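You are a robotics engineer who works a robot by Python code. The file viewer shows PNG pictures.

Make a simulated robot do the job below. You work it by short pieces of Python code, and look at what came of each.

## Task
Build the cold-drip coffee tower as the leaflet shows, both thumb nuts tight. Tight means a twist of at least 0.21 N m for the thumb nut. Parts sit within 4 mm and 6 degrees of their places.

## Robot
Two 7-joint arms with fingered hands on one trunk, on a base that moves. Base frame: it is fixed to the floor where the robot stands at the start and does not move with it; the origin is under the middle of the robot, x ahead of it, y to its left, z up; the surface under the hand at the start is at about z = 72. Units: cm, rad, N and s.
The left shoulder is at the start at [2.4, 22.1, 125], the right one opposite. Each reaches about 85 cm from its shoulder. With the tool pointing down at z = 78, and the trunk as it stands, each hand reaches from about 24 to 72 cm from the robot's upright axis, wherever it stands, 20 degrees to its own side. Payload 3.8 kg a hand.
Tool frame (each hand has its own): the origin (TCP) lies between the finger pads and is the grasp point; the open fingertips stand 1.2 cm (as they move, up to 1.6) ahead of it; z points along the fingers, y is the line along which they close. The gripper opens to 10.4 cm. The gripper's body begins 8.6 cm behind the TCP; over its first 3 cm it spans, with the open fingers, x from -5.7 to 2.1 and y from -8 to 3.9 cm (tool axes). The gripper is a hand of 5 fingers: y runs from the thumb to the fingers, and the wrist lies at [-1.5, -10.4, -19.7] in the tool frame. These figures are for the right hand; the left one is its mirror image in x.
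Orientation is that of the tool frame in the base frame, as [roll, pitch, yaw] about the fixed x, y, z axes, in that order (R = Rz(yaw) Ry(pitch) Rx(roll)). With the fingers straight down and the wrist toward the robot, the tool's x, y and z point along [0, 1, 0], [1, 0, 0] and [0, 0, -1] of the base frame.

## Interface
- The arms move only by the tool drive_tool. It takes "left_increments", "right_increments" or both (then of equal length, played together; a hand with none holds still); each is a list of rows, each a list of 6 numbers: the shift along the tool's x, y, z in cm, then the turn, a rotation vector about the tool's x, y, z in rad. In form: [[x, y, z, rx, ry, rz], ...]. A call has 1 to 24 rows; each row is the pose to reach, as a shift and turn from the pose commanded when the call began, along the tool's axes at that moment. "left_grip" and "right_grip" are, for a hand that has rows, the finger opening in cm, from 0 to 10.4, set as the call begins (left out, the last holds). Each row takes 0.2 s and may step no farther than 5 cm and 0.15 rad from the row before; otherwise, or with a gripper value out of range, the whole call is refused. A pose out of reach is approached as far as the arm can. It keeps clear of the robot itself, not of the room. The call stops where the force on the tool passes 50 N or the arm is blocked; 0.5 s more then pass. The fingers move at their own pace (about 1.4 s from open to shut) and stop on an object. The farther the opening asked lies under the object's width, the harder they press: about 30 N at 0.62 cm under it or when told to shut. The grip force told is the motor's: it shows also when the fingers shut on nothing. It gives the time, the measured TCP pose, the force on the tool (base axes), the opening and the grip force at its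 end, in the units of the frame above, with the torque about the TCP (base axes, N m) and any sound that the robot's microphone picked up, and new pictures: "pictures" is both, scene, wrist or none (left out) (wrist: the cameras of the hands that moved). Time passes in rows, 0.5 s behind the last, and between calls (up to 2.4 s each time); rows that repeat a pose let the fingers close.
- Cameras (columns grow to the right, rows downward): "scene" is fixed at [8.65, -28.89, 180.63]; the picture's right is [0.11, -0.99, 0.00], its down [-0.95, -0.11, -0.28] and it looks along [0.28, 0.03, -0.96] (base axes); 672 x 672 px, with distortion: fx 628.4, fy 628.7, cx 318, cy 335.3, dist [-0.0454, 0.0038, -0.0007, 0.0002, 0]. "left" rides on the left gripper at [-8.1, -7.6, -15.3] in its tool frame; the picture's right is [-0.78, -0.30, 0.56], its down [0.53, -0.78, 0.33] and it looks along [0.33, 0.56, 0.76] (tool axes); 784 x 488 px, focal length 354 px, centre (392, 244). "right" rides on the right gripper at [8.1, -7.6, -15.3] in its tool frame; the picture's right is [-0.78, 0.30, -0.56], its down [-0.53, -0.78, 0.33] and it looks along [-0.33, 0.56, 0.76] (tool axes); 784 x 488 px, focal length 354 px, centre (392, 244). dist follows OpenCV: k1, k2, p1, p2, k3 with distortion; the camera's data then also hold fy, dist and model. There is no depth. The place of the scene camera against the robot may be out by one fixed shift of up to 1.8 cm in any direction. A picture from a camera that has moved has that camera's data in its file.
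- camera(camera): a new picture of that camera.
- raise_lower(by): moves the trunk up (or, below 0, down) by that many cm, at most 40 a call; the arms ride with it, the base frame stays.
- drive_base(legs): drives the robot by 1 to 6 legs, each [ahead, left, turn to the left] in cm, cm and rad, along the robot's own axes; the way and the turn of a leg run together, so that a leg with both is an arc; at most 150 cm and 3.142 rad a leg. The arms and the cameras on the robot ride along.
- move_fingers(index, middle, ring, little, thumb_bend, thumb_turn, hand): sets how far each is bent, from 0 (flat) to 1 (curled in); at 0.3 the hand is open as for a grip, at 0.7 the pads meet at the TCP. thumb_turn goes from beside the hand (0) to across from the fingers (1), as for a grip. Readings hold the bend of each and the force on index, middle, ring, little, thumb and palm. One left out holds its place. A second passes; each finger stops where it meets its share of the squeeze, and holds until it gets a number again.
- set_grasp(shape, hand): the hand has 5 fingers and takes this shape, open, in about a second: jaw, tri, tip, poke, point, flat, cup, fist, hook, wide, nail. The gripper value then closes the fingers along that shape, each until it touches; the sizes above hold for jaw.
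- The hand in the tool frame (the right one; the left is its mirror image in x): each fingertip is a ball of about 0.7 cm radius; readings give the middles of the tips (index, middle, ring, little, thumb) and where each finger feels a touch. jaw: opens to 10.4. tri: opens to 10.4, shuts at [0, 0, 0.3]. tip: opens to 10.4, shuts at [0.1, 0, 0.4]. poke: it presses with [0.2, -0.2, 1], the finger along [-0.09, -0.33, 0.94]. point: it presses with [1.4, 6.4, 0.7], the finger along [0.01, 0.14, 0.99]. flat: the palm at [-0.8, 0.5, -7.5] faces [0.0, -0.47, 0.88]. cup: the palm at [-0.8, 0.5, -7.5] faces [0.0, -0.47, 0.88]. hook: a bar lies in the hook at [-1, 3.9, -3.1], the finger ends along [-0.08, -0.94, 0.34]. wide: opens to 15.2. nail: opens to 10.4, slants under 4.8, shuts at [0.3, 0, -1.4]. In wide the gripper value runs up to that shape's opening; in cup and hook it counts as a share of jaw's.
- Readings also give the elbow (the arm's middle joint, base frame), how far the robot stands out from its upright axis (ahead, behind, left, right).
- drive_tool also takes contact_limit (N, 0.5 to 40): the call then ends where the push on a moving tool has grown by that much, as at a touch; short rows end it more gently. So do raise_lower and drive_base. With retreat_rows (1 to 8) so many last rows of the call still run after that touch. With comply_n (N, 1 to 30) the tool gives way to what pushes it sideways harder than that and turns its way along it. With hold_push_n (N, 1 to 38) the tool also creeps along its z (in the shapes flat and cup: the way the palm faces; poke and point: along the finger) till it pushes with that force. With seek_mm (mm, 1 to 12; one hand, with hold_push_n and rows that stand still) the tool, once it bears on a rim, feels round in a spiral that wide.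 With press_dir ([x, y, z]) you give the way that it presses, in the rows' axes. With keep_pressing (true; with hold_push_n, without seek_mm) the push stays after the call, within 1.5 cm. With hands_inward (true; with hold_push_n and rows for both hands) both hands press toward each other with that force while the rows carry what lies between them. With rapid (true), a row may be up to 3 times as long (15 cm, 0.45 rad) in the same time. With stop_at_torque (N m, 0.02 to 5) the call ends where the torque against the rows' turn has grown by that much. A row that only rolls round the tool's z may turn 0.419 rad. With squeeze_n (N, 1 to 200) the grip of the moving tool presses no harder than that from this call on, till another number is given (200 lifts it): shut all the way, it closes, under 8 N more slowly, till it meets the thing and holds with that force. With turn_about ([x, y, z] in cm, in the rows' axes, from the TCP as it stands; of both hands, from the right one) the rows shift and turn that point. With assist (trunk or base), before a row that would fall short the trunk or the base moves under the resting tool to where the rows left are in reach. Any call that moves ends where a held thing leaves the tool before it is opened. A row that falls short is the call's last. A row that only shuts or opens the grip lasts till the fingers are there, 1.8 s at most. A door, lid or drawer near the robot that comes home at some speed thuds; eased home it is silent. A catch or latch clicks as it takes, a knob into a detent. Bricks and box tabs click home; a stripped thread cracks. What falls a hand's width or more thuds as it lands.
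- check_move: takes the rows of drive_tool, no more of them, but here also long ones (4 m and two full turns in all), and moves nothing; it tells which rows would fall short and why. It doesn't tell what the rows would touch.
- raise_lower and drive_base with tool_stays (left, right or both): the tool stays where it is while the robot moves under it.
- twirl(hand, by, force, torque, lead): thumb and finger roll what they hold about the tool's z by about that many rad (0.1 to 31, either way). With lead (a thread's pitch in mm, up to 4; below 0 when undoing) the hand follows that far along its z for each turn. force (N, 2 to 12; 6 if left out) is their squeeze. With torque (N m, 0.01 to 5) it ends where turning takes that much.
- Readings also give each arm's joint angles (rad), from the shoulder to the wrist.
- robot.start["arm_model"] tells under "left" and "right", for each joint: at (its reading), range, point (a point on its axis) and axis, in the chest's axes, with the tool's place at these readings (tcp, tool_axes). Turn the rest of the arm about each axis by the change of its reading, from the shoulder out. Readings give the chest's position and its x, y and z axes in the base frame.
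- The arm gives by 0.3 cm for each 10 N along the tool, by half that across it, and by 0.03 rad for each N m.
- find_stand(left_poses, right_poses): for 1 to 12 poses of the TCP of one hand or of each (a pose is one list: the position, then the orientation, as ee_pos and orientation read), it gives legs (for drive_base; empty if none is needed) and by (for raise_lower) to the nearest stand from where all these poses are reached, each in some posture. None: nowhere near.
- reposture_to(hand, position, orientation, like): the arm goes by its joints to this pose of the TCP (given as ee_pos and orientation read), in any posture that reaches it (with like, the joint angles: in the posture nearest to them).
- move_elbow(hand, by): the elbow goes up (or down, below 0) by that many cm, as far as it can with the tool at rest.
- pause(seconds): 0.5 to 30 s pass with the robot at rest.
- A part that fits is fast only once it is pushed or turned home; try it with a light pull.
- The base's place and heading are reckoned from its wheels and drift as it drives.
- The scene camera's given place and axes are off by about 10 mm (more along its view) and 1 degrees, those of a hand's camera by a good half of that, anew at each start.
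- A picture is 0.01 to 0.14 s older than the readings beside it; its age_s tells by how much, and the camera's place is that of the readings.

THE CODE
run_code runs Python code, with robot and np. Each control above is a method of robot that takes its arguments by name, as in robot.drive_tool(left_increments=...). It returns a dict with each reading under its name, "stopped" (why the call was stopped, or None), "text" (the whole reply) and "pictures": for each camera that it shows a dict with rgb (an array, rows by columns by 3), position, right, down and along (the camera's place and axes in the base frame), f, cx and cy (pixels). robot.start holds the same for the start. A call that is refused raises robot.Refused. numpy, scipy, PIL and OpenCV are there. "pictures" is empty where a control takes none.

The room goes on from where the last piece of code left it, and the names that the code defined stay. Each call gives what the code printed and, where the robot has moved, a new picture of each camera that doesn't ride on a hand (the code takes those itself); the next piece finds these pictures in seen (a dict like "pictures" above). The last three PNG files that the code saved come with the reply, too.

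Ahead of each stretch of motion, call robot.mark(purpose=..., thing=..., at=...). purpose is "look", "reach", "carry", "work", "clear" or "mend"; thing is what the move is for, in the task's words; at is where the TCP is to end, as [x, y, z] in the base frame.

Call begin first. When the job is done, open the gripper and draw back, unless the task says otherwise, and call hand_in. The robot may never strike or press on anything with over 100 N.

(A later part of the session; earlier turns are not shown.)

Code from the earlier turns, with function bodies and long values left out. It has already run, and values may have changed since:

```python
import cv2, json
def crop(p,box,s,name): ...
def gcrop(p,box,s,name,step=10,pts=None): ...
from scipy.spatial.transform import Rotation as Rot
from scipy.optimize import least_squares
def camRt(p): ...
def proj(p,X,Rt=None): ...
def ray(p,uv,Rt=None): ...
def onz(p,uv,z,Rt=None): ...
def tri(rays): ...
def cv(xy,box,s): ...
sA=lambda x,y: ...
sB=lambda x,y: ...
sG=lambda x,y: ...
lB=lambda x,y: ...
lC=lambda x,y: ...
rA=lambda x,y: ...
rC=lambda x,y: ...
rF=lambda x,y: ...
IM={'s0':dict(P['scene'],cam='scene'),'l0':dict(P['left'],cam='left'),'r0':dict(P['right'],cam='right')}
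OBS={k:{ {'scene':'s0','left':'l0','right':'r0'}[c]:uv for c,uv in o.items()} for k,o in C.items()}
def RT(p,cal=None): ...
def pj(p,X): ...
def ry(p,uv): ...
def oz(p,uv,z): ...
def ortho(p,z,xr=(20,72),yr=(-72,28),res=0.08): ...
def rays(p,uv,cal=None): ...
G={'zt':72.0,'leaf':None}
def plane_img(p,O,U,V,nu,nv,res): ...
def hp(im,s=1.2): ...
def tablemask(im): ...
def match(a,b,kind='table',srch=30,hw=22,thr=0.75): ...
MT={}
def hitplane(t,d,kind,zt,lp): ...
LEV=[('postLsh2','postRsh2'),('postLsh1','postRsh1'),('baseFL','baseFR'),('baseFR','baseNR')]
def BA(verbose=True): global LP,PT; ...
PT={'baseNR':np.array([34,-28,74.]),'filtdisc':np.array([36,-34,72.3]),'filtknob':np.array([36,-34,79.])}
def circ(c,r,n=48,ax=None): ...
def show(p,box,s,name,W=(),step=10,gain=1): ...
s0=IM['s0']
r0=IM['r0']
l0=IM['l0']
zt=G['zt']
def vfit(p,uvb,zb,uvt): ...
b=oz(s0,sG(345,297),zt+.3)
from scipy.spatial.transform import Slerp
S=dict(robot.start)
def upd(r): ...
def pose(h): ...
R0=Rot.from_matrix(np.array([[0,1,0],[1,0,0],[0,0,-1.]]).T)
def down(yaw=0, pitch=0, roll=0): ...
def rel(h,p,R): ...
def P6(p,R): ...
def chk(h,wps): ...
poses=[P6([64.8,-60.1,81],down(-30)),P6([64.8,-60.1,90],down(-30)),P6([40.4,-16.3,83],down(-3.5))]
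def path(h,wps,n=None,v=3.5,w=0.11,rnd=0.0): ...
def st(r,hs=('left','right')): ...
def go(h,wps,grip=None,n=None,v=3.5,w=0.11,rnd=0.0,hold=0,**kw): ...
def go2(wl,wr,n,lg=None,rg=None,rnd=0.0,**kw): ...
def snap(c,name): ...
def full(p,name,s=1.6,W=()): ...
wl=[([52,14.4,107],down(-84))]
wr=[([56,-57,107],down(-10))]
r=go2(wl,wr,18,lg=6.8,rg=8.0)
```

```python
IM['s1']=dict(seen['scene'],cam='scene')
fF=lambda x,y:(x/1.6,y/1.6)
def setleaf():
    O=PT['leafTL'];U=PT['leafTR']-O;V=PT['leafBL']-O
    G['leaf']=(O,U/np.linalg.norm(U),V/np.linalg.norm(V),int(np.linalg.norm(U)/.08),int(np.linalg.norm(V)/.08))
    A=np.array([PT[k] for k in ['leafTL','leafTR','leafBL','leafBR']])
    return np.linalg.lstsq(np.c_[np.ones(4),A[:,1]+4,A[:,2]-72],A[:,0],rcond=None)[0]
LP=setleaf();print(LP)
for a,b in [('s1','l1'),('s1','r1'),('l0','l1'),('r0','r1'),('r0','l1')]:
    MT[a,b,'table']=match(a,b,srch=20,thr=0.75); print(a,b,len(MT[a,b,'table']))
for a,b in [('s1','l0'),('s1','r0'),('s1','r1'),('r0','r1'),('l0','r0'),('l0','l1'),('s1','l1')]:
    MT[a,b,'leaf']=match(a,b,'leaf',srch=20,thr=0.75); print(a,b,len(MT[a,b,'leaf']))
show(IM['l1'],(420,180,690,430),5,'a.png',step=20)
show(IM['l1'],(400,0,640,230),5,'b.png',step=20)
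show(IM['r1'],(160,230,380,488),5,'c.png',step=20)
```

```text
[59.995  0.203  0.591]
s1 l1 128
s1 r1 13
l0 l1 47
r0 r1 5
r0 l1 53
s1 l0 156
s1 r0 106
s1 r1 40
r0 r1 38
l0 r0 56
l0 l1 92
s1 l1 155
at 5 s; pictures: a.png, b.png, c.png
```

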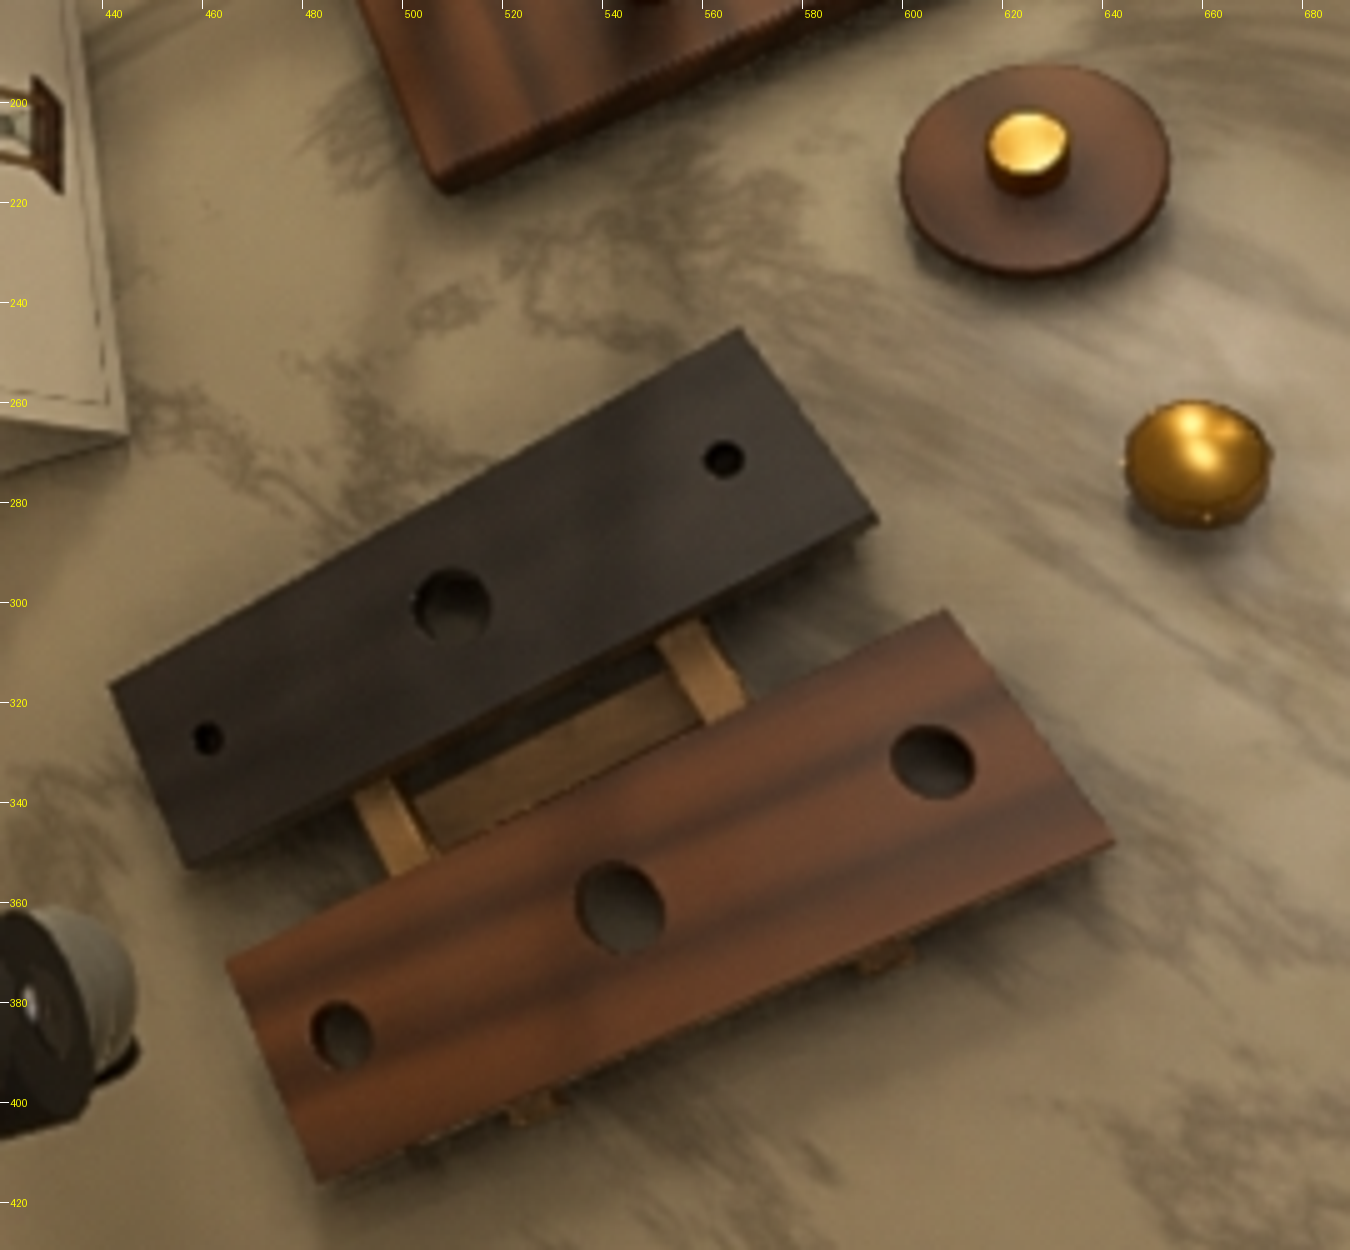

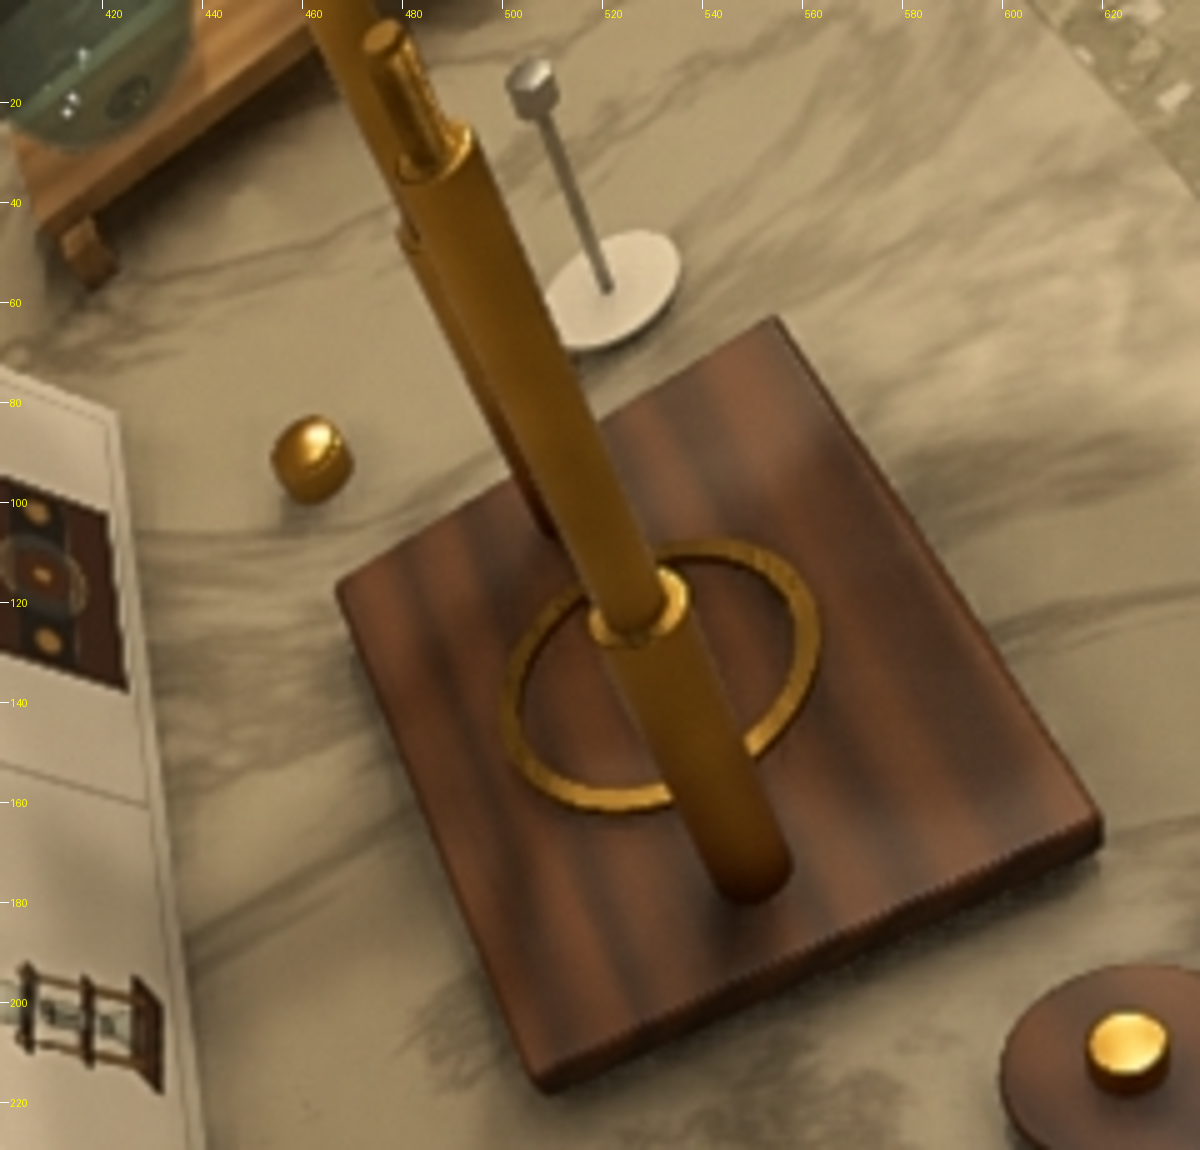

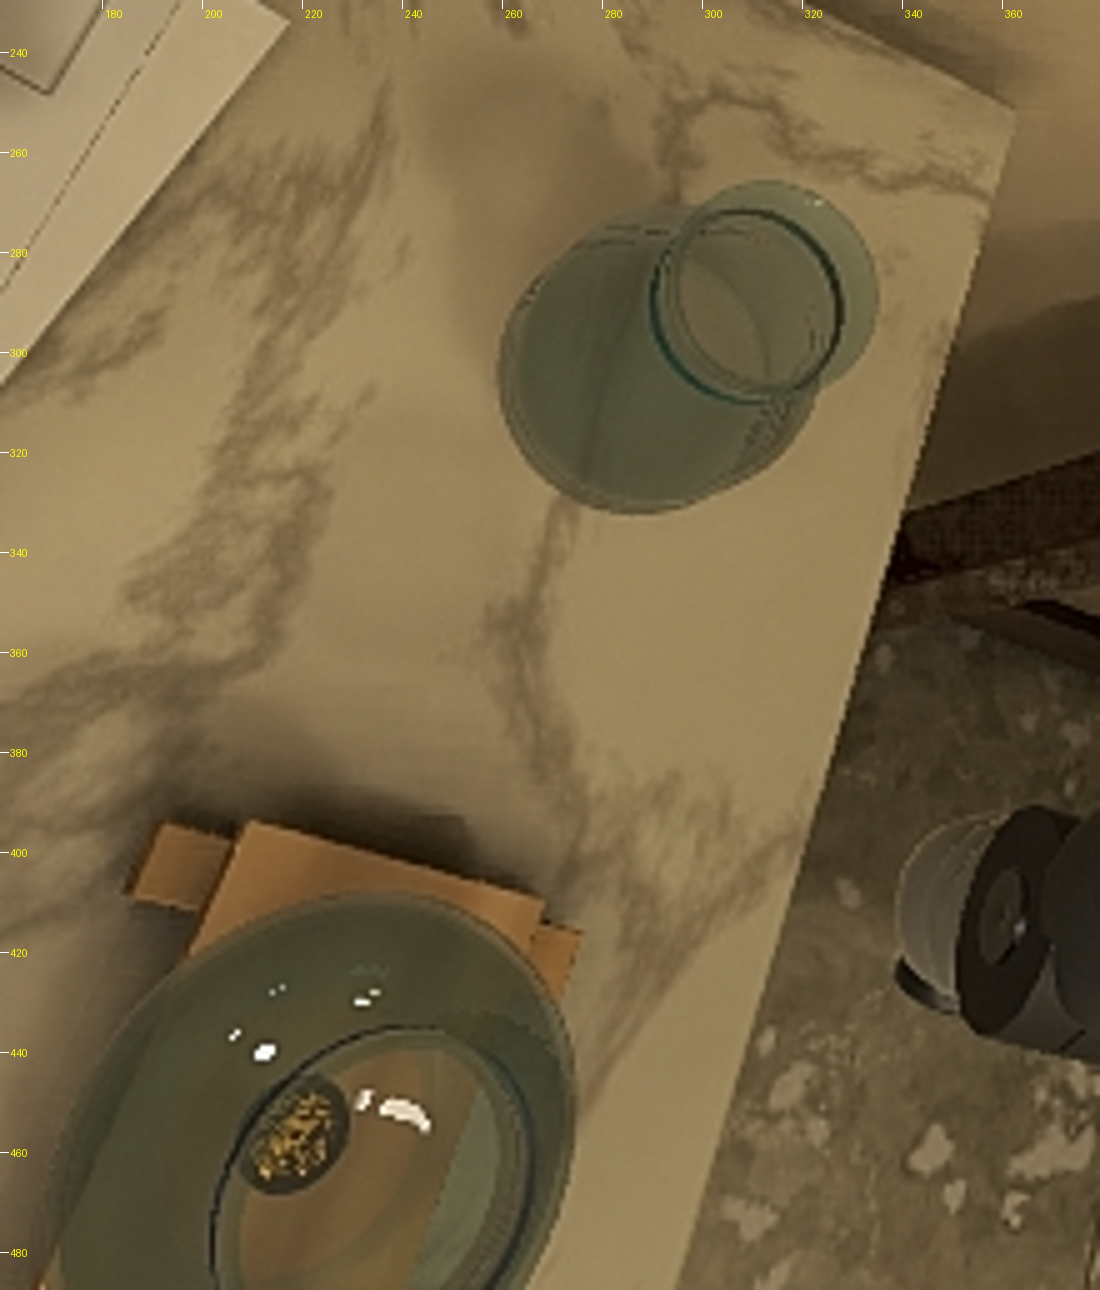

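```python
def add(im,box,s,**k):
    for n,q in k.items(): OBS.setdefault(n,{})[im]=cv(q,box,s)
add('l1',(420,180),5,blkN=(724,459),blkM=(452,605),blkF=(207,738),brnN=(933,762),brnM=(620,907),brnF=(342,1035),lidknob=(1028,143),
    brnNL=(1115,842),brnNR=(945,607),brnFR=(225,964),brnFL=(319,1184),blkNL=(879,517),blkNR=(739,326),blkFR=(108,686),blkFL=(188,864),leafBL=(129,433))
add('l1',(400,0),5,postLtop=(384,38),postLsh2=(435,152),postLsh1=(640,607),filtknob=(530,74),filtdisc=(608,290),baseFR=(333,586),baseNR=(776,313),baseFL=(538,1081),baseNL=(1102,814))
add('s0',(85,170),4.2,brnM=(148,308),brnF=(163,150),lidknob=(383,692),baseNL=(523,771))
add('l0',(380,260),4,blkF=(201,240),blkFR=(240,150),blkNR=(547,686),brnNR=(327,811),brnNL=(180,892),brnFR=(74,272))
add('r1',(160,230),5,carband=(747,305),gspout=(294,1133),tabFR=(1016,109))
add('s0',(480,170),12,carband=(700,410)); add('s0',(475,265),8,gspout=(294,376)); add('s0',(455,165),5,tabFR=(596,30)); add('r0',(390,240),6,gspout=(277,419))
add('r1',(0,0),1.6,leafTR=(393,239),leafBR=(177,588))
del OBS['nutR']
LEV+=[('brnN','brnF'),('blkN','blkF'),('brnN','blkN'),('baseNL','baseNR')]
BA()
```

```text
{'scene': array([-0.74 ,  0.397, -1.232, -0.001, -0.009,  0.007]), 'left': array([-0.606,  0.417, -0.019, -0.005,  0.003, -0.001]), 'right': array([ 0.182, -0.075,  0.432, -0.   , -0.005,  0.005])} 71.7861690043649 [60.67   0.203  0.588]
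sd [0.092 0.151 0.309 0.001 0.001 0.    0.182 0.108 0.245 0.    0.001 0.    0.18  0.113 0.247 0.001 0.001 0.    0.322]
prior 11 rms 0.56 med 0.39 
('s0', 'l0', 'table') 29 rms 0.53 med 0.26 
('s0', 'r0', 'table') 35 rms 2.47 med 0.20 
('l0', 'r0', 'table') 18 rms 0.37 med 0.13 
('s1', 'l1', 'table') 128 rms 0.45 med 0.13 
('s1', 'r1', 'table') 13 rms 0.53 med 0.30 
('l0', 'l1', 'table') 47 rms 0.34 med 0.15 
('r0', 'r1', 'table') 5 rms 0.58 med 0.39 
('r0', 'l1', 'table') 53 rms 0.89 med 0.18 
('s1', 'l0', 'leaf') 156 rms 0.16 med 0.07 
('s1', 'r0', 'leaf') 106 rms 0.67 med 0.06 
('s1', 'r1', 'leaf') 40 rms 0.29 med 0.16 
('r0', 'r1', 'leaf') 38 rms 0.35 med 0.26 
('l0', 'r0', 'leaf') 56 rms 1.24 med 0.13 
('l0', 'l1', 'leaf') 92 rms 0.70 med 0.11 
('s1', 'l1', 'leaf') 155 rms 0.42 med 0.09 
baseFL [49.003 -5.663 73.79 ] rms 0.87 med 0.39 [0.047 0.043 0.33 ]
baseFR [ 47.83  -27.488  73.788] rms 0.70 med 0.25 [0.044 0.046 0.33 ]
baseNR [ 32.142 -26.523  73.823] rms 0.84 med 0.50 [0.051 0.05  0.331]
leafBL [61.078 -3.269 72.387] rms 0.32 med 0.20 [0.07  0.051 0.339]
leafBR [ 52.737 -44.401  72.343] rms 0.18 med 0.13 [0.057 0.046 0.356]
leafTR [ 67.51  -47.449  98.329] rms 0.42 med 0.38 [0.094 0.042 0.334]
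leafTL [75.803 -6.256 98.354] rms 0.15 med 0.11 [0.311 0.083 0.417]
nutL_pic [ 57.725 -30.767  76.28 ] rms 0.14 med 0.12 [0.081 0.059 0.353]
lid_pic [ 57.032 -34.044  76.296] rms 0.22 med 0.19 [0.076 0.066 0.351]
nutR_pic [ 56.484 -37.336  76.082] rms 0.18 med 0.15 [0.283 0.089 0.516]
filtknob [ 35.244 -33.317  81.768] rms 0.24 med 0.10 [0.051 0.054 0.337]
filtdisc [ 35.226 -33.321  72.434] rms 0.58 med 0.51 [0.059 0.069 0.349]
postLtop [ 41.012  -8.309 102.709] rms 0.35 med 0.27 [0.025 0.032 0.325]
postLsh2 [ 40.997  -8.328 100.291] rms 0.45 med 0.47 [0.025 0.032 0.325]
postLsh1 [41.009 -8.4   86.551] rms 2.87 med 1.02 [0.035 0.047 0.327]
postRsh2 [ 40.106 -23.86  100.269] rms 0.46 med 0.48 [0.064 0.041 0.326]
postRsh1 [ 40.122 -23.87   86.566] rms 0.78 med 0.72 [0.062 0.044 0.33 ]
blkN [45.437  5.851 74.656] rms 0.32 med 0.32 [0.048 0.052 0.334]
blkM [53.177  6.675 74.677] rms 0.42 med 0.17 [0.064 0.055 0.359]
brnN [44.517 14.217 74.658] rms 0.28 med 0.26 [0.046 0.05  0.334]
blkNL [42.96   8.547 74.338] rms 0.34 med 0.28 [0.045 0.052 0.352]
blkFL [62.687 10.595 74.597] rms 0.35 med 0.38 [0.092 0.06  0.367]
blkF [60.955  7.545 74.655] rms 0.17 med 0.15 [0.073 0.064 0.336]
brnM [52.249 15.069 74.618] rms 0.26 med 0.24 [0.085 0.059 0.404]
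brnF [59.985 15.932 74.658] rms 0.21 med 0.14 [0.079 0.061 0.337]
lidknob [35.874  1.469 74.608] rms 0.08 med 0.09 [0.057 0.071 0.365]
brnNL [42.087 16.856 74.336] rms 0.34 med 0.30 [0.048 0.054 0.359]
brnNR [42.698 10.992 74.079] rms 0.46 med 0.44 [0.051 0.056 0.361]
brnFR [62.625 13.321 74.194] rms 0.13 med 0.13 [0.097 0.064 0.375]
blkNR [43.637  2.637 74.296] rms 0.47 med 0.44 [0.052 0.058 0.363]
blkFR [63.544  4.873 74.175] rms 0.16 med 0.16 [0.102 0.067 0.377]
baseNL [33.248 -4.913 73.835] rms 0.43 med 0.48 [0.062 0.076 0.333]
carband [ 65.341 -60.452  80.535] rms 0.04 med 0.03 [0.306 0.221 0.773]
gspout [ 46.402 -57.639  75.131] rms 0.18 med 0.18 [0.048 0.063 0.353]
tabFR [ 79.077 -70.665  70.852] rms 0.07 med 0.07 [1.017 0.708 1.732]
vert 3 rms 0.65 med 0.30 
lev 4 rms 0.32 med 0.14 
extra 0 rms 0.00 med 0.00
at 5 s; pictures: none, as the robot has not moved
```

```python
zt=G['zt']
def sph(p,c,r):
    R,t=RT(p);d=np.array(c)-t;L=np.linalg.norm(d);d/=L;u=np.cross(d,[0.3,0.2,1]);u/=np.linalg.norm(u)
    return circ(np.array(c)-d*r*r/L,r*np.sqrt(1-r*r/L/L),28,(u,np.cross(d,u)))
def tipsW(p,idx=(0,1,2,4)):
    t,R=p['tcp'];return [sph(p,t+R.apply(p['tips'][i]),0.7) for i in idx]
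def fitcirc(obs,c0,r0,fix=None):
    # obs: list of (image name, Nx2 px) on one level circle
    def f(x):
        e=[]
        for i,uv in obs:
            t,d=rays(IM[i],uv);W=t+d*((x[2]-t[2])/d[:,2])[:,None]
            e+=list((np.linalg.norm(W[:,:2]-x[:2],axis=1)-x[3])/np.linalg.norm(W-t,axis=1)*IM[i]['f'])
        for k,v in (fix or {}).items(): e.append((x[k]-v)*200)
        return np.array(e)
    s=least_squares(f,np.r_[c0,r0]);return s.x,float(np.sqrt(np.mean(s.fun**2)))
def cvs(pts,box,s): return np.array([cv(q,box,s) for q in pts])
print('base',fitcirc([('r1',cvs([(499,370),(512,432),(560,490),(630,515),(690,505)],(160,230),5)),('s0',cvs([(291,640),(310,740),(400,845),(520,887),(640,865)],(480,170),12))],[65,-60,72],3.7,{2:zt+.2}))
print('top',fitcirc([('r1',cvs([(770,180),(840,208),(879,290),(865,350),(710,197)],(160,230),5)),('s0',cvs([(730,190),(850,230),(925,360),(900,440),(620,228)],(480,170),12))],[65,-60,82.5],2.4))
print('band',fitcirc([('r1',cvs([(654,300),(675,368),(750,401),(820,370),(841,305),(812,240),(740,212),(680,235)],(160,230),5)),('s0',cvs([(535,385),(570,490),(700,558),(800,530),(860,420),(820,320),(690,261),(600,285)],(480,170),12))],[65,-60,80.5],2.4))
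cx,cy=65.25,-60.35
W=[circ([cx,cy,zt+.2],3.85),circ([cx,cy,80.5],2.35),circ([cx,cy,82.5],2.5)]
show(IM['r1'],(240,200,460,450),5,'a.png',W+tipsW(IM['r1'],(0,1,4)),step=20)
show(IM['l1'],(300,190,480,430),5,'b.png',tipsW(IM['l1']),step=20)
```

```text
base (array([ 65.351, -60.532,  71.986,   3.908]), 0.29571618305813535)
top (array([ 65.6  , -60.659,  81.93 ,   2.688]), 0.25961723557786376)
band (array([ 65.377, -60.494,  80.513,   2.454]), 0.32100098646677855)
at 5 s; pictures: a.png, b.png
```

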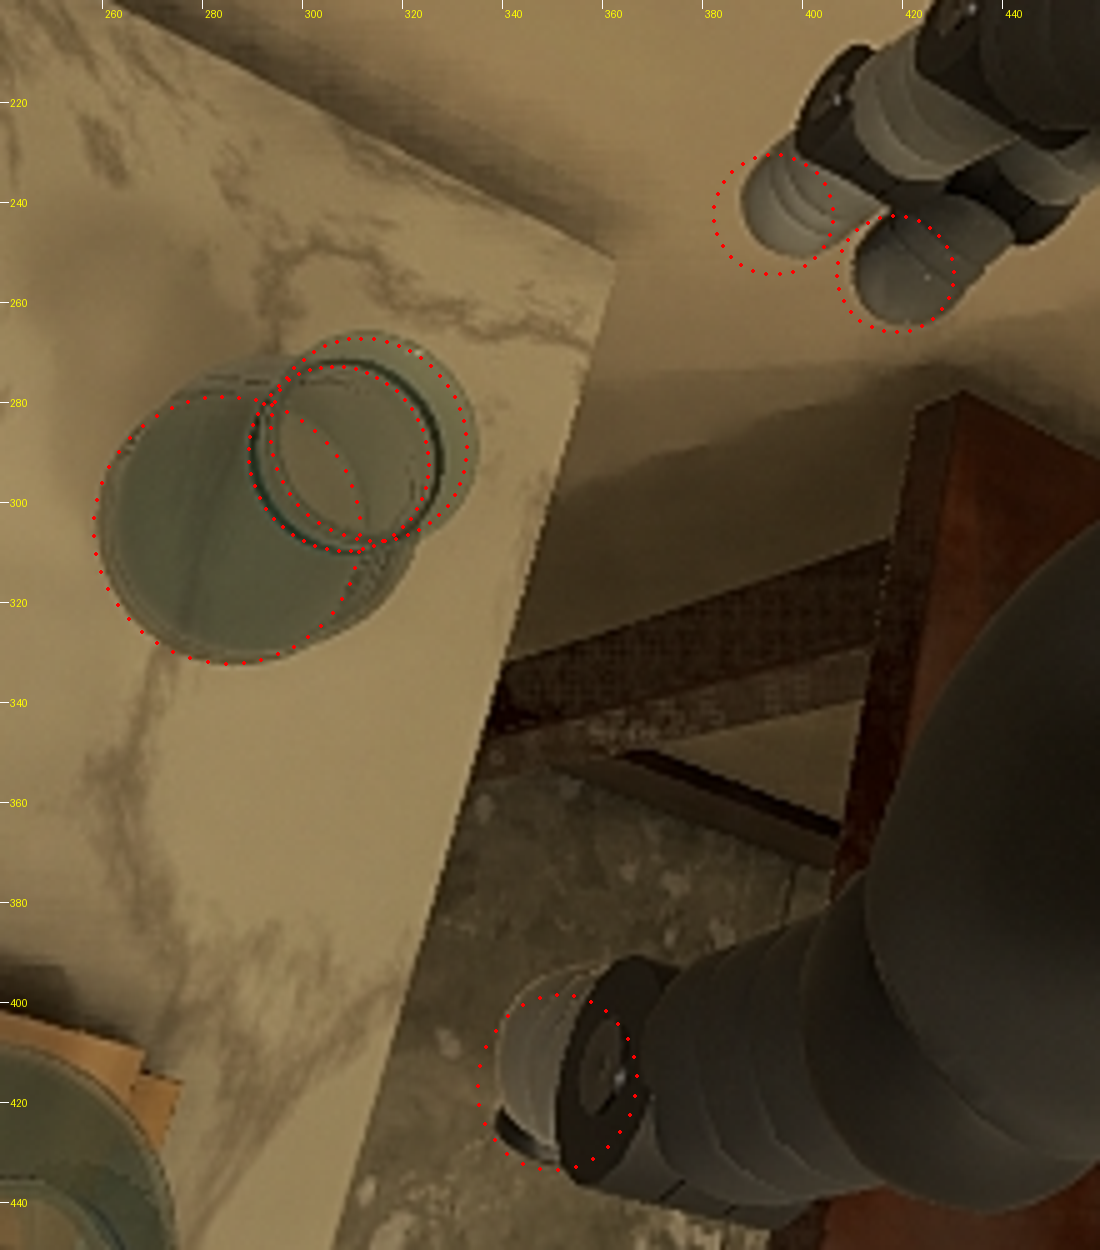

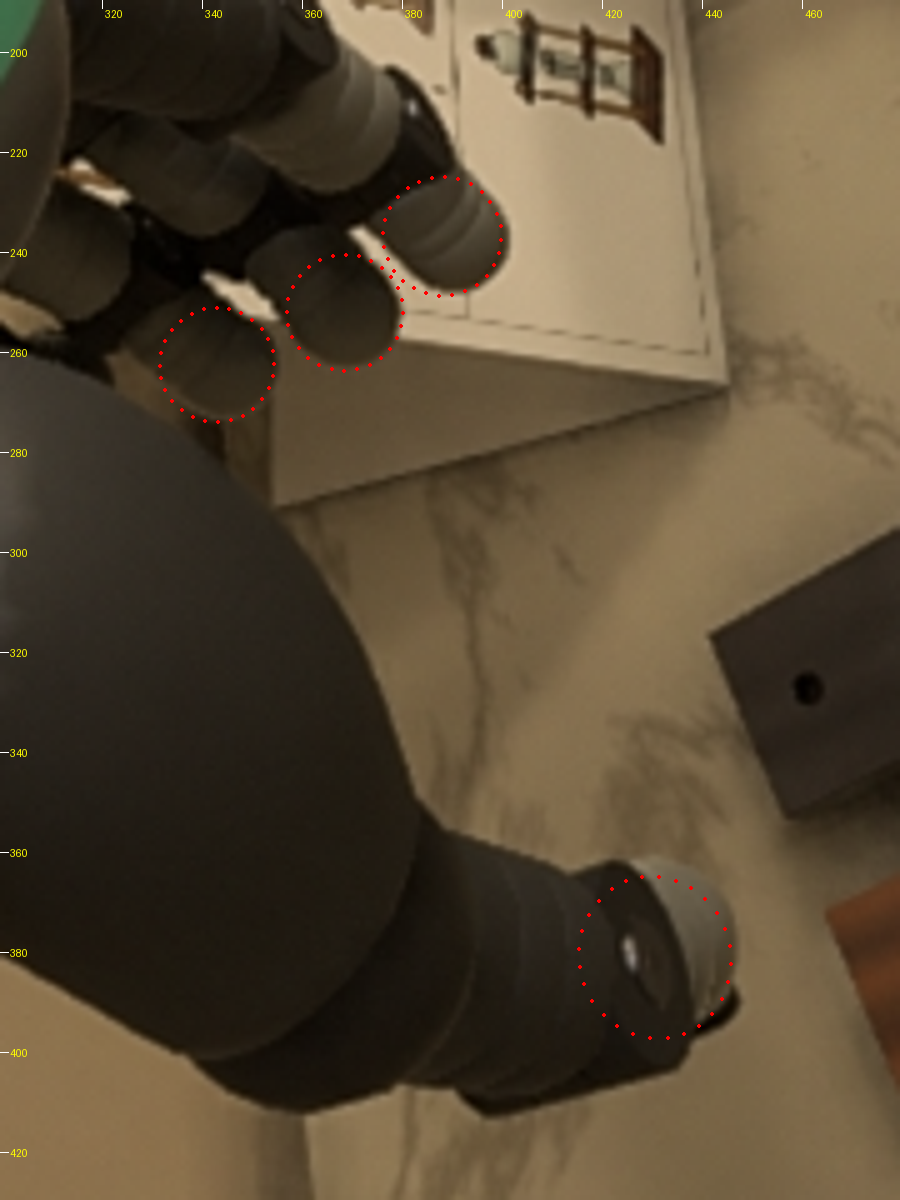

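```python
car=np.array([65.37,-60.5,81.2])
r=upd(robot.raise_lower(by=-10)); st(r); print(r['chest position'],r['chest axes'],r['stands out'],r['trunk travel left (down, up)'])
chk('right',[(car+[0,0,7],down(-10)),(car,down(-10))])
snap('left','l2');snap('right','r2');full(IM['r2'],'a.png');full(IM['l2'],'b.png')
```

```text
t 6.7 stopped: None {}
  left [52.12 14.33 97.26] tilt/yaw [  0.3   0.1 -83.8] F [0.5, -0.2, -0.4] M [0.0, -0.02, 0.0] open 6.68 gf 0.1 ff [0.0, 0.1, 0.1, 0.1, 0.0, 0.1]
  right [ 55.86 -56.94  97.03] tilt/yaw [ 0.1 -0.1 -9.8] F [-0.9, -0.8, 0.3] M [-0.02, 0.01, 0.01] open 7.95 gf 0.0 ff [0.1, 0.1, 0.0, 0.0, 0.0, 0.1]
[1.06, 0.07, 115.2] [[0.9902, 0.0, -0.14], [0.0, 1.0, -0.0001], [0.14, 0.0001, 0.9902]] [63.0, 31.6, 44.0, 63.5] [-22.3, 23.4]
right hand would fall short: row 1, 2 (row 1: the arm is stretched; short by 1.0 cm and 0.0 rad; the last pose is in reach with the trunk moved by -15.0 cm; with assist the robot looks for a place from which the rows are in reach)
right fingertips at the last pose, as now bent (base frame): [[70.1, -60.5, 80.7], [69.9, -62.2, 80.7], [64.3, -62.9, 86.6], [64.0, -64.0, 87.3], [60.7, -59.8, 80.8]]
at 7 s; pictures: scene, a.png, b.png
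```

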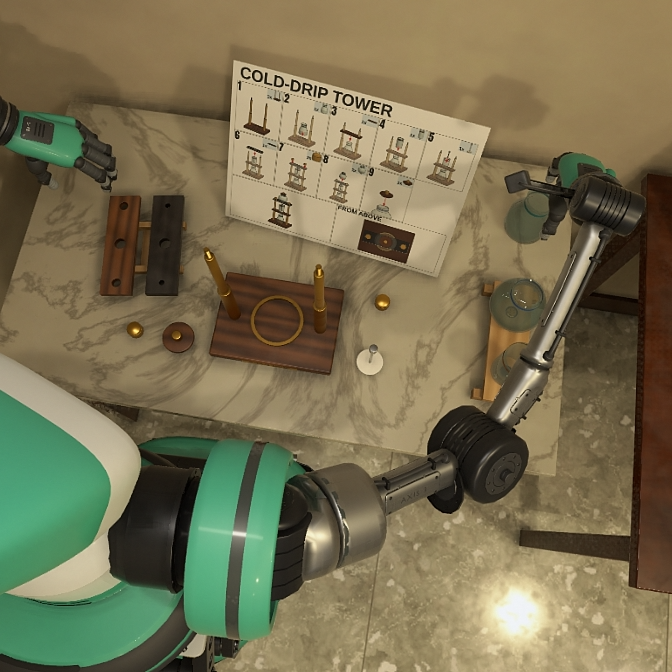

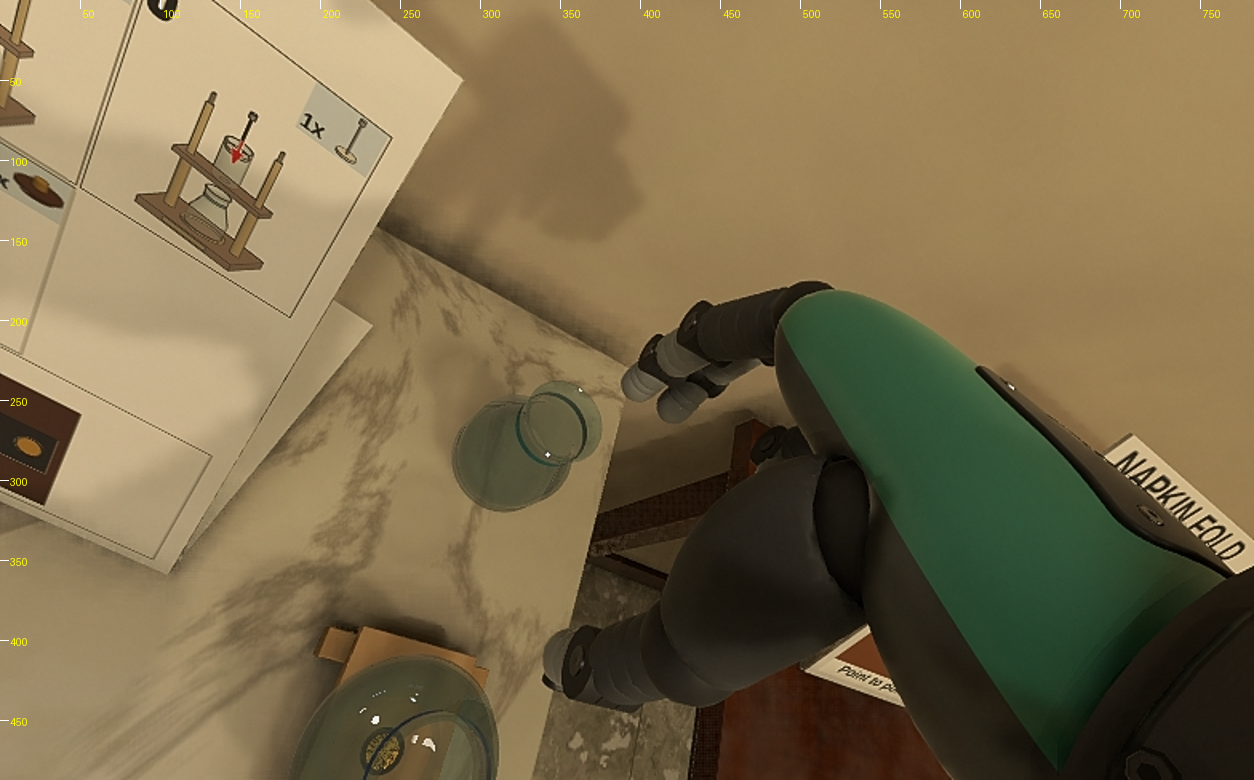

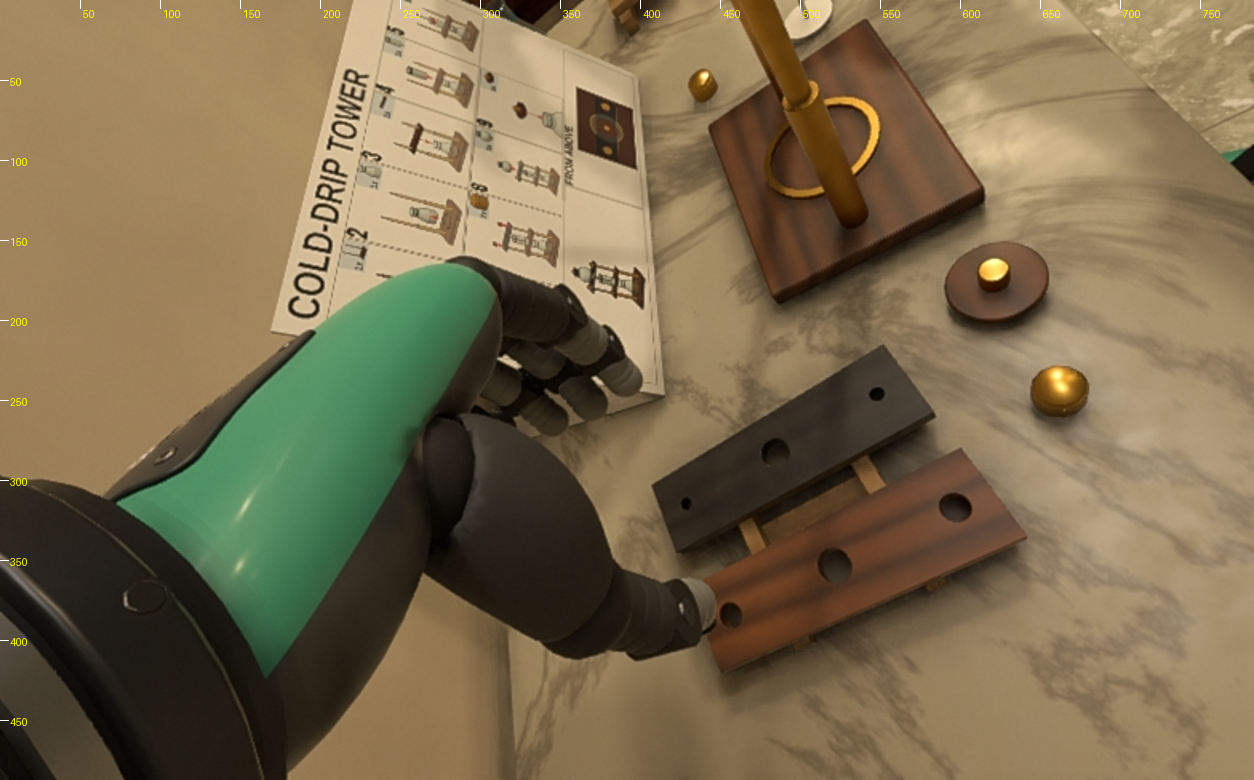

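```python
r=upd(robot.raise_lower(by=-8)); st(r); print(r['chest position'],r['chest axes'],r['stands out'])
snap('left','l3');snap('right','r3')
c=chk('right',[(car+[0,0,4.5],down(-10)),(car,down(-10))])
if 'every row' in c['text']:
    go('right',[(car+[-2,0.7,7],down(-10)),(car+[0,0,4.5],down(-10))],v=2.2,rnd=0.7)
    snap('right','r4')
    W=[circ([*car[:2],zt+.2],3.9),circ([*car[:2],80.5],2.45),circ([*car[:2],82.4],2.65)]
    show(IM['r4'],(280,190,560,460),4.5,'a.png',W,step=20)
full(IM['l3'],'b.png')
```

```text
t 8.2 stopped: None {}
  left [51.98 14.3  89.19] tilt/yaw [  0.5   0.2 -83.9] F [0.0, -0.5, -0.3] M [0.03, -0.04, 0.01] open 6.68 gf 0.1 ff [0.0, 0.1, 0.0, 0.0, 0.1, 0.1]
  right [ 55.85 -56.94  89.11] tilt/yaw [-0.1 -0.3 -9.7] F [-0.3, 0.2, 0.1] M [0.0, -0.01, -0.01] open 7.95 gf 0.1 ff [0.0, 0.0, 0.1, 0.0, 0.0, 0.0]
[4.18, -0.02, 106.39] [[0.9676, 0.0, -0.2525], [0.0, 1.0, 0.0], [0.2525, 0.0, 0.9676]] [63.0, 31.6, 45.0, 63.5]
every row is in reach
right fingertips at the last pose, as now bent (base frame): [[70.1, -60.5, 80.6], [69.9, -62.2, 80.6], [64.3, -62.9, 86.5], [64.0, -64.0, 87.2], [60.7, -59.7, 80.7]]
t 10.1 stopped: None {}
  right [ 65.45 -60.55  85.49] tilt/yaw [  0.1   0.3 -10.1] F [0.3, 0.0, -0.7] M [0.01, 0.03, 0.01] open 7.95 gf 0.0 ff [0.0, 0.1, 0.0, 0.0, 0.0, 0.1]
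at 10 s; pictures: scene, a.png, b.png
```

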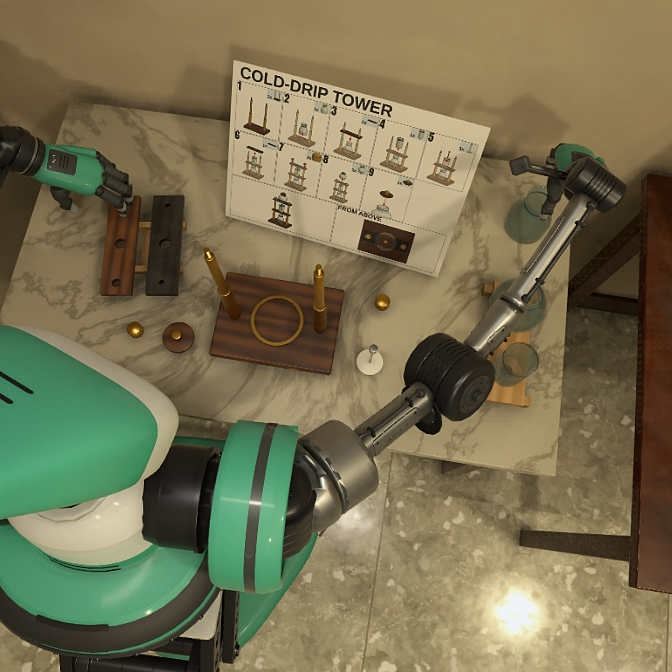

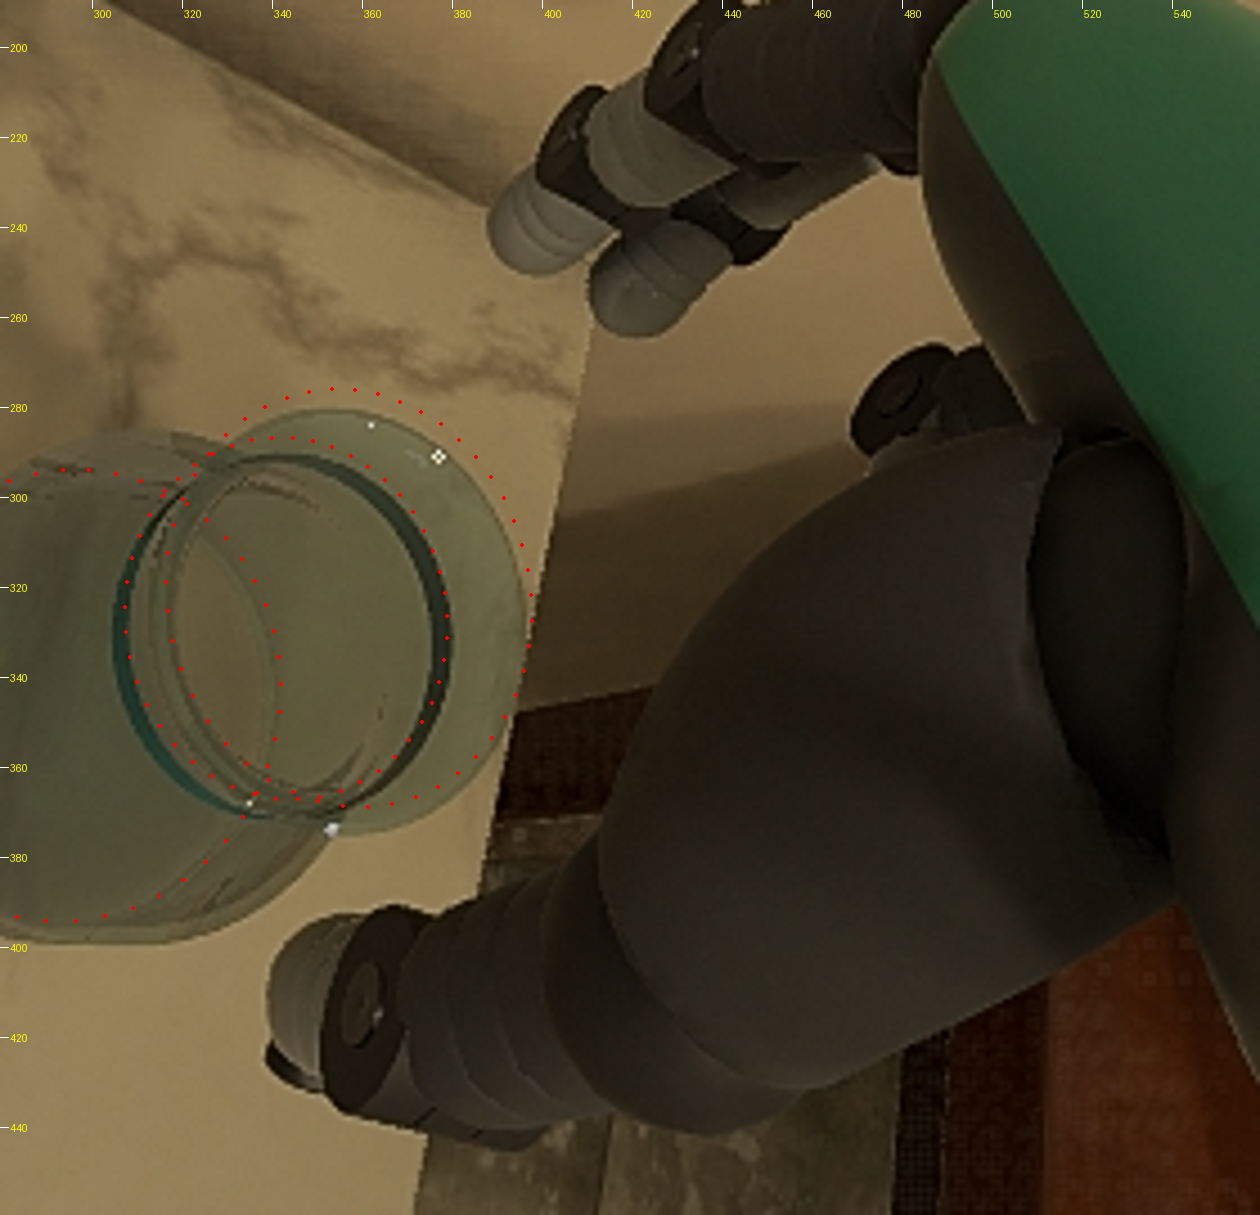

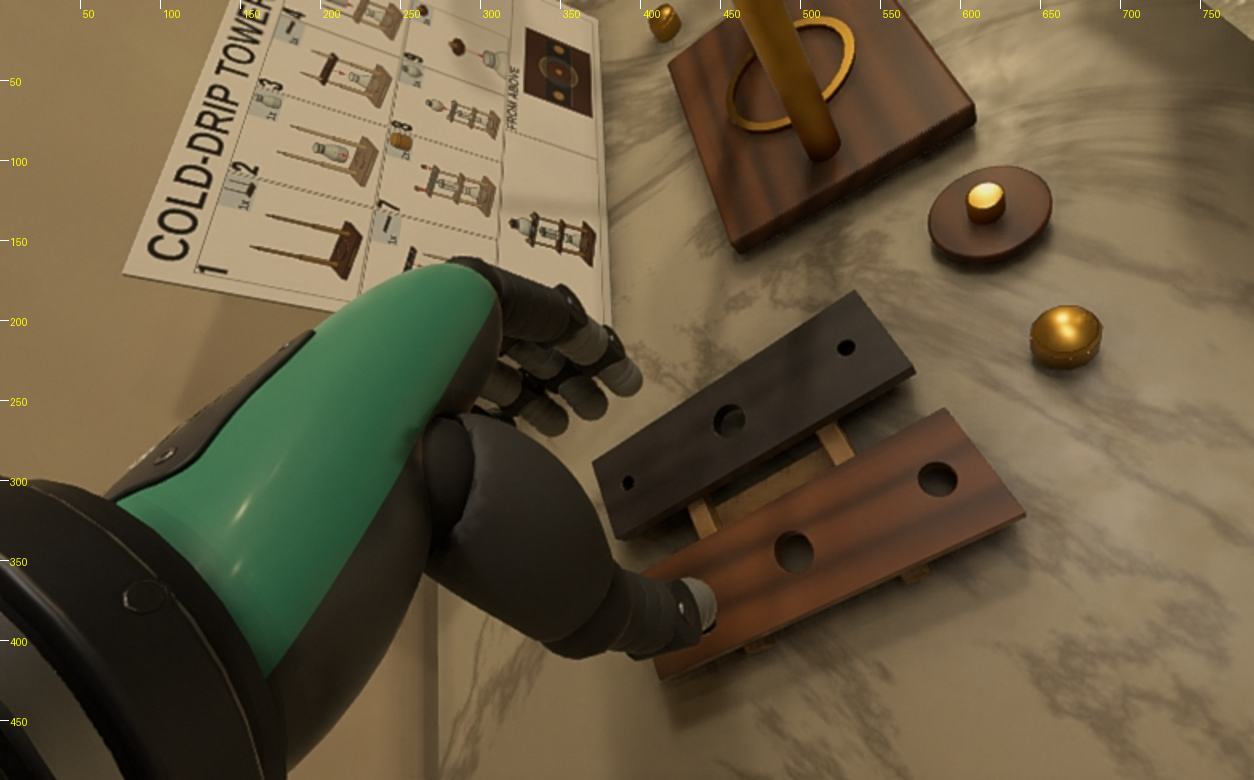

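```python
setleaf()
def addm(pairs,kind='table',**k):
    for a,b in pairs:
        MT[a,b,kind]=match(a,b,kind,**dict(dict(srch=14,thr=0.78),**k)); print(a,b,kind,len(MT[a,b,kind]),end='; ')
addm([('s1','l2'),('s1','l3'),('l1','l3'),('r1','r2'),('r1','r3'),('r2','r4'),('r3','r4'),('s0','r3'),('s0','r4')])
addm([('s1','l2'),('s1','l3'),('r1','r2'),('r1','r3'),('r2','r3'),('r3','r4'),('s1','r3')],'leaf')
import io,contextlib
def BAq(keys=()):
    b=io.StringIO()
    with contextlib.redirect_stdout(b): BA()
    L=b.getvalue().split('\n');print('\n'.join(l for l in L if l.startswith(('{','sd','(','prior','extra')) or l.split(' ')[0] in keys))
print();BAq(('postLtop','postRsh2','postLsh2','brnN','brnF'))
zt=G['zt']
bandobs=[('r1',cvs([(654,300),(675,368),(750,401),(820,370),(841,305),(812,240),(740,212),(680,235)],(160,230),5)),('s0',cvs([(535,385),(570,490),(700,558),(800,530),(860,420),(820,320),(690,261),(600,285)],(480,170),12)),
('r4',cvs([(121,630),(150,735),(215,795),(290,815),(380,775),(442,640),(405,530),(290,459),(165,515)],(280,190),4.5))]
print(fitcirc(bandobs,[65,-60,80.5],2.4)); print(fitcirc(bandobs[2:],[65,-60,80.5],2.4,{2:80.5}))
```

```text
s1 l2 table 78; s1 l3 table 41; l1 l3 table 54; r1 r2 table 27; r1 r3 table 21; r2 r4 table 10; r3 r4 table 9; s0 r3 table 12; s0 r4 table 7; s1 l2 leaf 188; s1 l3 leaf 176; r1 r2 leaf 18; r1 r3 leaf 1; r2 r3 leaf 1; r3 r4 leaf 0; s1 r3 leaf 2; 
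{'scene': array([-1.258, -0.951, -2.737, -0.009, -0.004,  0.007]), 'left': array([-1.414,  0.215, -1.077, -0.001,  0.003, -0.005]), 'right': array([ 1.12 , -0.977, -0.868, -0.006, -0.006,  0.001])} 73.44625505584533 [59.533  0.2    0.598]
sd [0.061 0.171 0.495 0.001 0.    0.    0.29  0.168 0.391 0.    0.    0.    0.287 0.171 0.393 0.    0.    0.    0.512]
prior 11 rms 1.38 med 0.62 
('s0', 'l0', 'table') 29 rms 1.13 med 0.76 
('s0', 'r0', 'table') 35 rms 2.52 med 0.36 
('l0', 'r0', 'table') 18 rms 1.03 med 1.01 
('s1', 'l1', 'table') 128 rms 0.68 med 0.42 
('s1', 'r1', 'table') 13 rms 0.81 med 0.75 
('l0', 'l1', 'table') 47 rms 1.25 med 0.74 
('r0', 'r1', 'table') 5 rms 1.41 med 1.39 
('r0', 'l1', 'table') 53 rms 1.06 med 0.44 
('s1', 'l0', 'leaf') 156 rms 0.48 med 0.40 
('s1', 'r0', 'leaf') 106 rms 0.71 med 0.12 
('s1', 'r1', 'leaf') 40 rms 0.64 med 0.46 
('r0', 'r1', 'leaf') 38 rms 0.49 med 0.37 
('l0', 'r0', 'leaf') 56 rms 1.39 med 0.33 
('l0', 'l1', 'leaf') 92 rms 0.74 med 0.36 
('s1', 'l1', 'leaf') 155 rms 0.46 med 0.15 
('s1', 'l2', 'table') 78 rms 0.73 med 0.49 
('s1', 'l3', 'table') 41 rms 2.25 med 1.15 
('l1', 'l3', 'table') 54 rms 2.08 med 1.73 
('r1', 'r2', 'table') 27 rms 3.56 med 2.04 
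('r1', 'r3', 'table') 21 rms 2.13 med 1.69 
('r2', 'r4', 'table') 10 rms 5.89 med 4.97 
('r3', 'r4', 'table') 9 rms 2.05 med 1.49 
('s0', 'r3', 'table') 12 rms 1.52 med 1.21 
('s0', 'r4', 'table') 7 rms 3.71 med 1.37 
('s1', 'l2', 'leaf') 188 rms 0.38 med 0.21 
('s1', 'l3', 'leaf') 176 rms 0.46 med 0.37 
('r1', 'r2', 'leaf') 18 rms 2.68 med 2.41 
('r1', 'r3', 'leaf') 1 rms 4.02 med 3.19 
('r2', 'r3', 'leaf') 1 rms 6.28 med 5.75 
('s1', 'r3', 'leaf') 2 rms 10.05 med 4.89 
postLtop [ 40.971  -8.255 104.189] rms 1.85 med 1.75 [0.031 0.032 0.524]
postLsh2 [ 40.976  -8.287 101.9  ] rms 1.76 med 1.36 [0.03  0.032 0.52 ]
postRsh2 [ 40.285 -23.731 101.917] rms 0.47 med 0.32 [0.067 0.037 0.519]
brnN [44.538 14.159 76.061] rms 0.63 med 0.67 [0.05  0.052 0.521]
brnF [59.965 15.882 76.06 ] rms 0.46 med 0.45 [0.082 0.062 0.523]
extra 0 rms 0.00 med 0.00 
(array([ 65.318, -60.466,  82.187,   2.417]), 0.5444640070960379)
(array([ 65.743, -61.201,  80.5  ,   2.601]), 0.35975629721697694)
at 10 s; pictures: none, as the robot has not moved
```

```python
snap('right','r5');snap('left','l4');snap('scene','s2')
print(S['time'],S['chest position'],S['robot x, y, heading'])
for a,b in [('r4','r5'),('l3','l4')]:
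    print(IM[a]['position'],IM[b]['position'],IM[a]['along'],IM[b]['along'],IM[a]['age_s'],IM[a]['tcp'][0],IM[b]['tcp'][0])
    box=(slice(0,230),slice(0,380)) if a[0]=='r' else (slice(0,488),slice(450,784))
    print(cv2.phaseCorrelate(hp(IM[a]['rgb'])[box],hp(IM[b]['rgb'])[box]))
full(IM['r5'],'a.png')
```

```text
10.1 [4.42, -0.04, 106.43] [-0.06, -0.14, 0.003]
[ 59.31 -51.38 100.84] [ 59.31 -51.38 100.84] [ 0.483 -0.425 -0.765] [ 0.483 -0.425 -0.765] 0.026 [ 65.45 -60.55  85.49] [ 65.45 -60.55  85.49]
((-0.006032382719610041, 0.006322534350715614), 0.9571841624461942)
[ 43.05  20.73 104.43] [ 43.18  20.86 104.07] [ 0.397 -0.515 -0.76 ] [ 0.392 -0.515 -0.762] 0.034 [51.98 14.3  89.19] [52.13 14.35 89.08]
((-0.4826203109915639, -1.2789453654275462), 0.8633579800923665)
at 10 s; pictures: a.png
```

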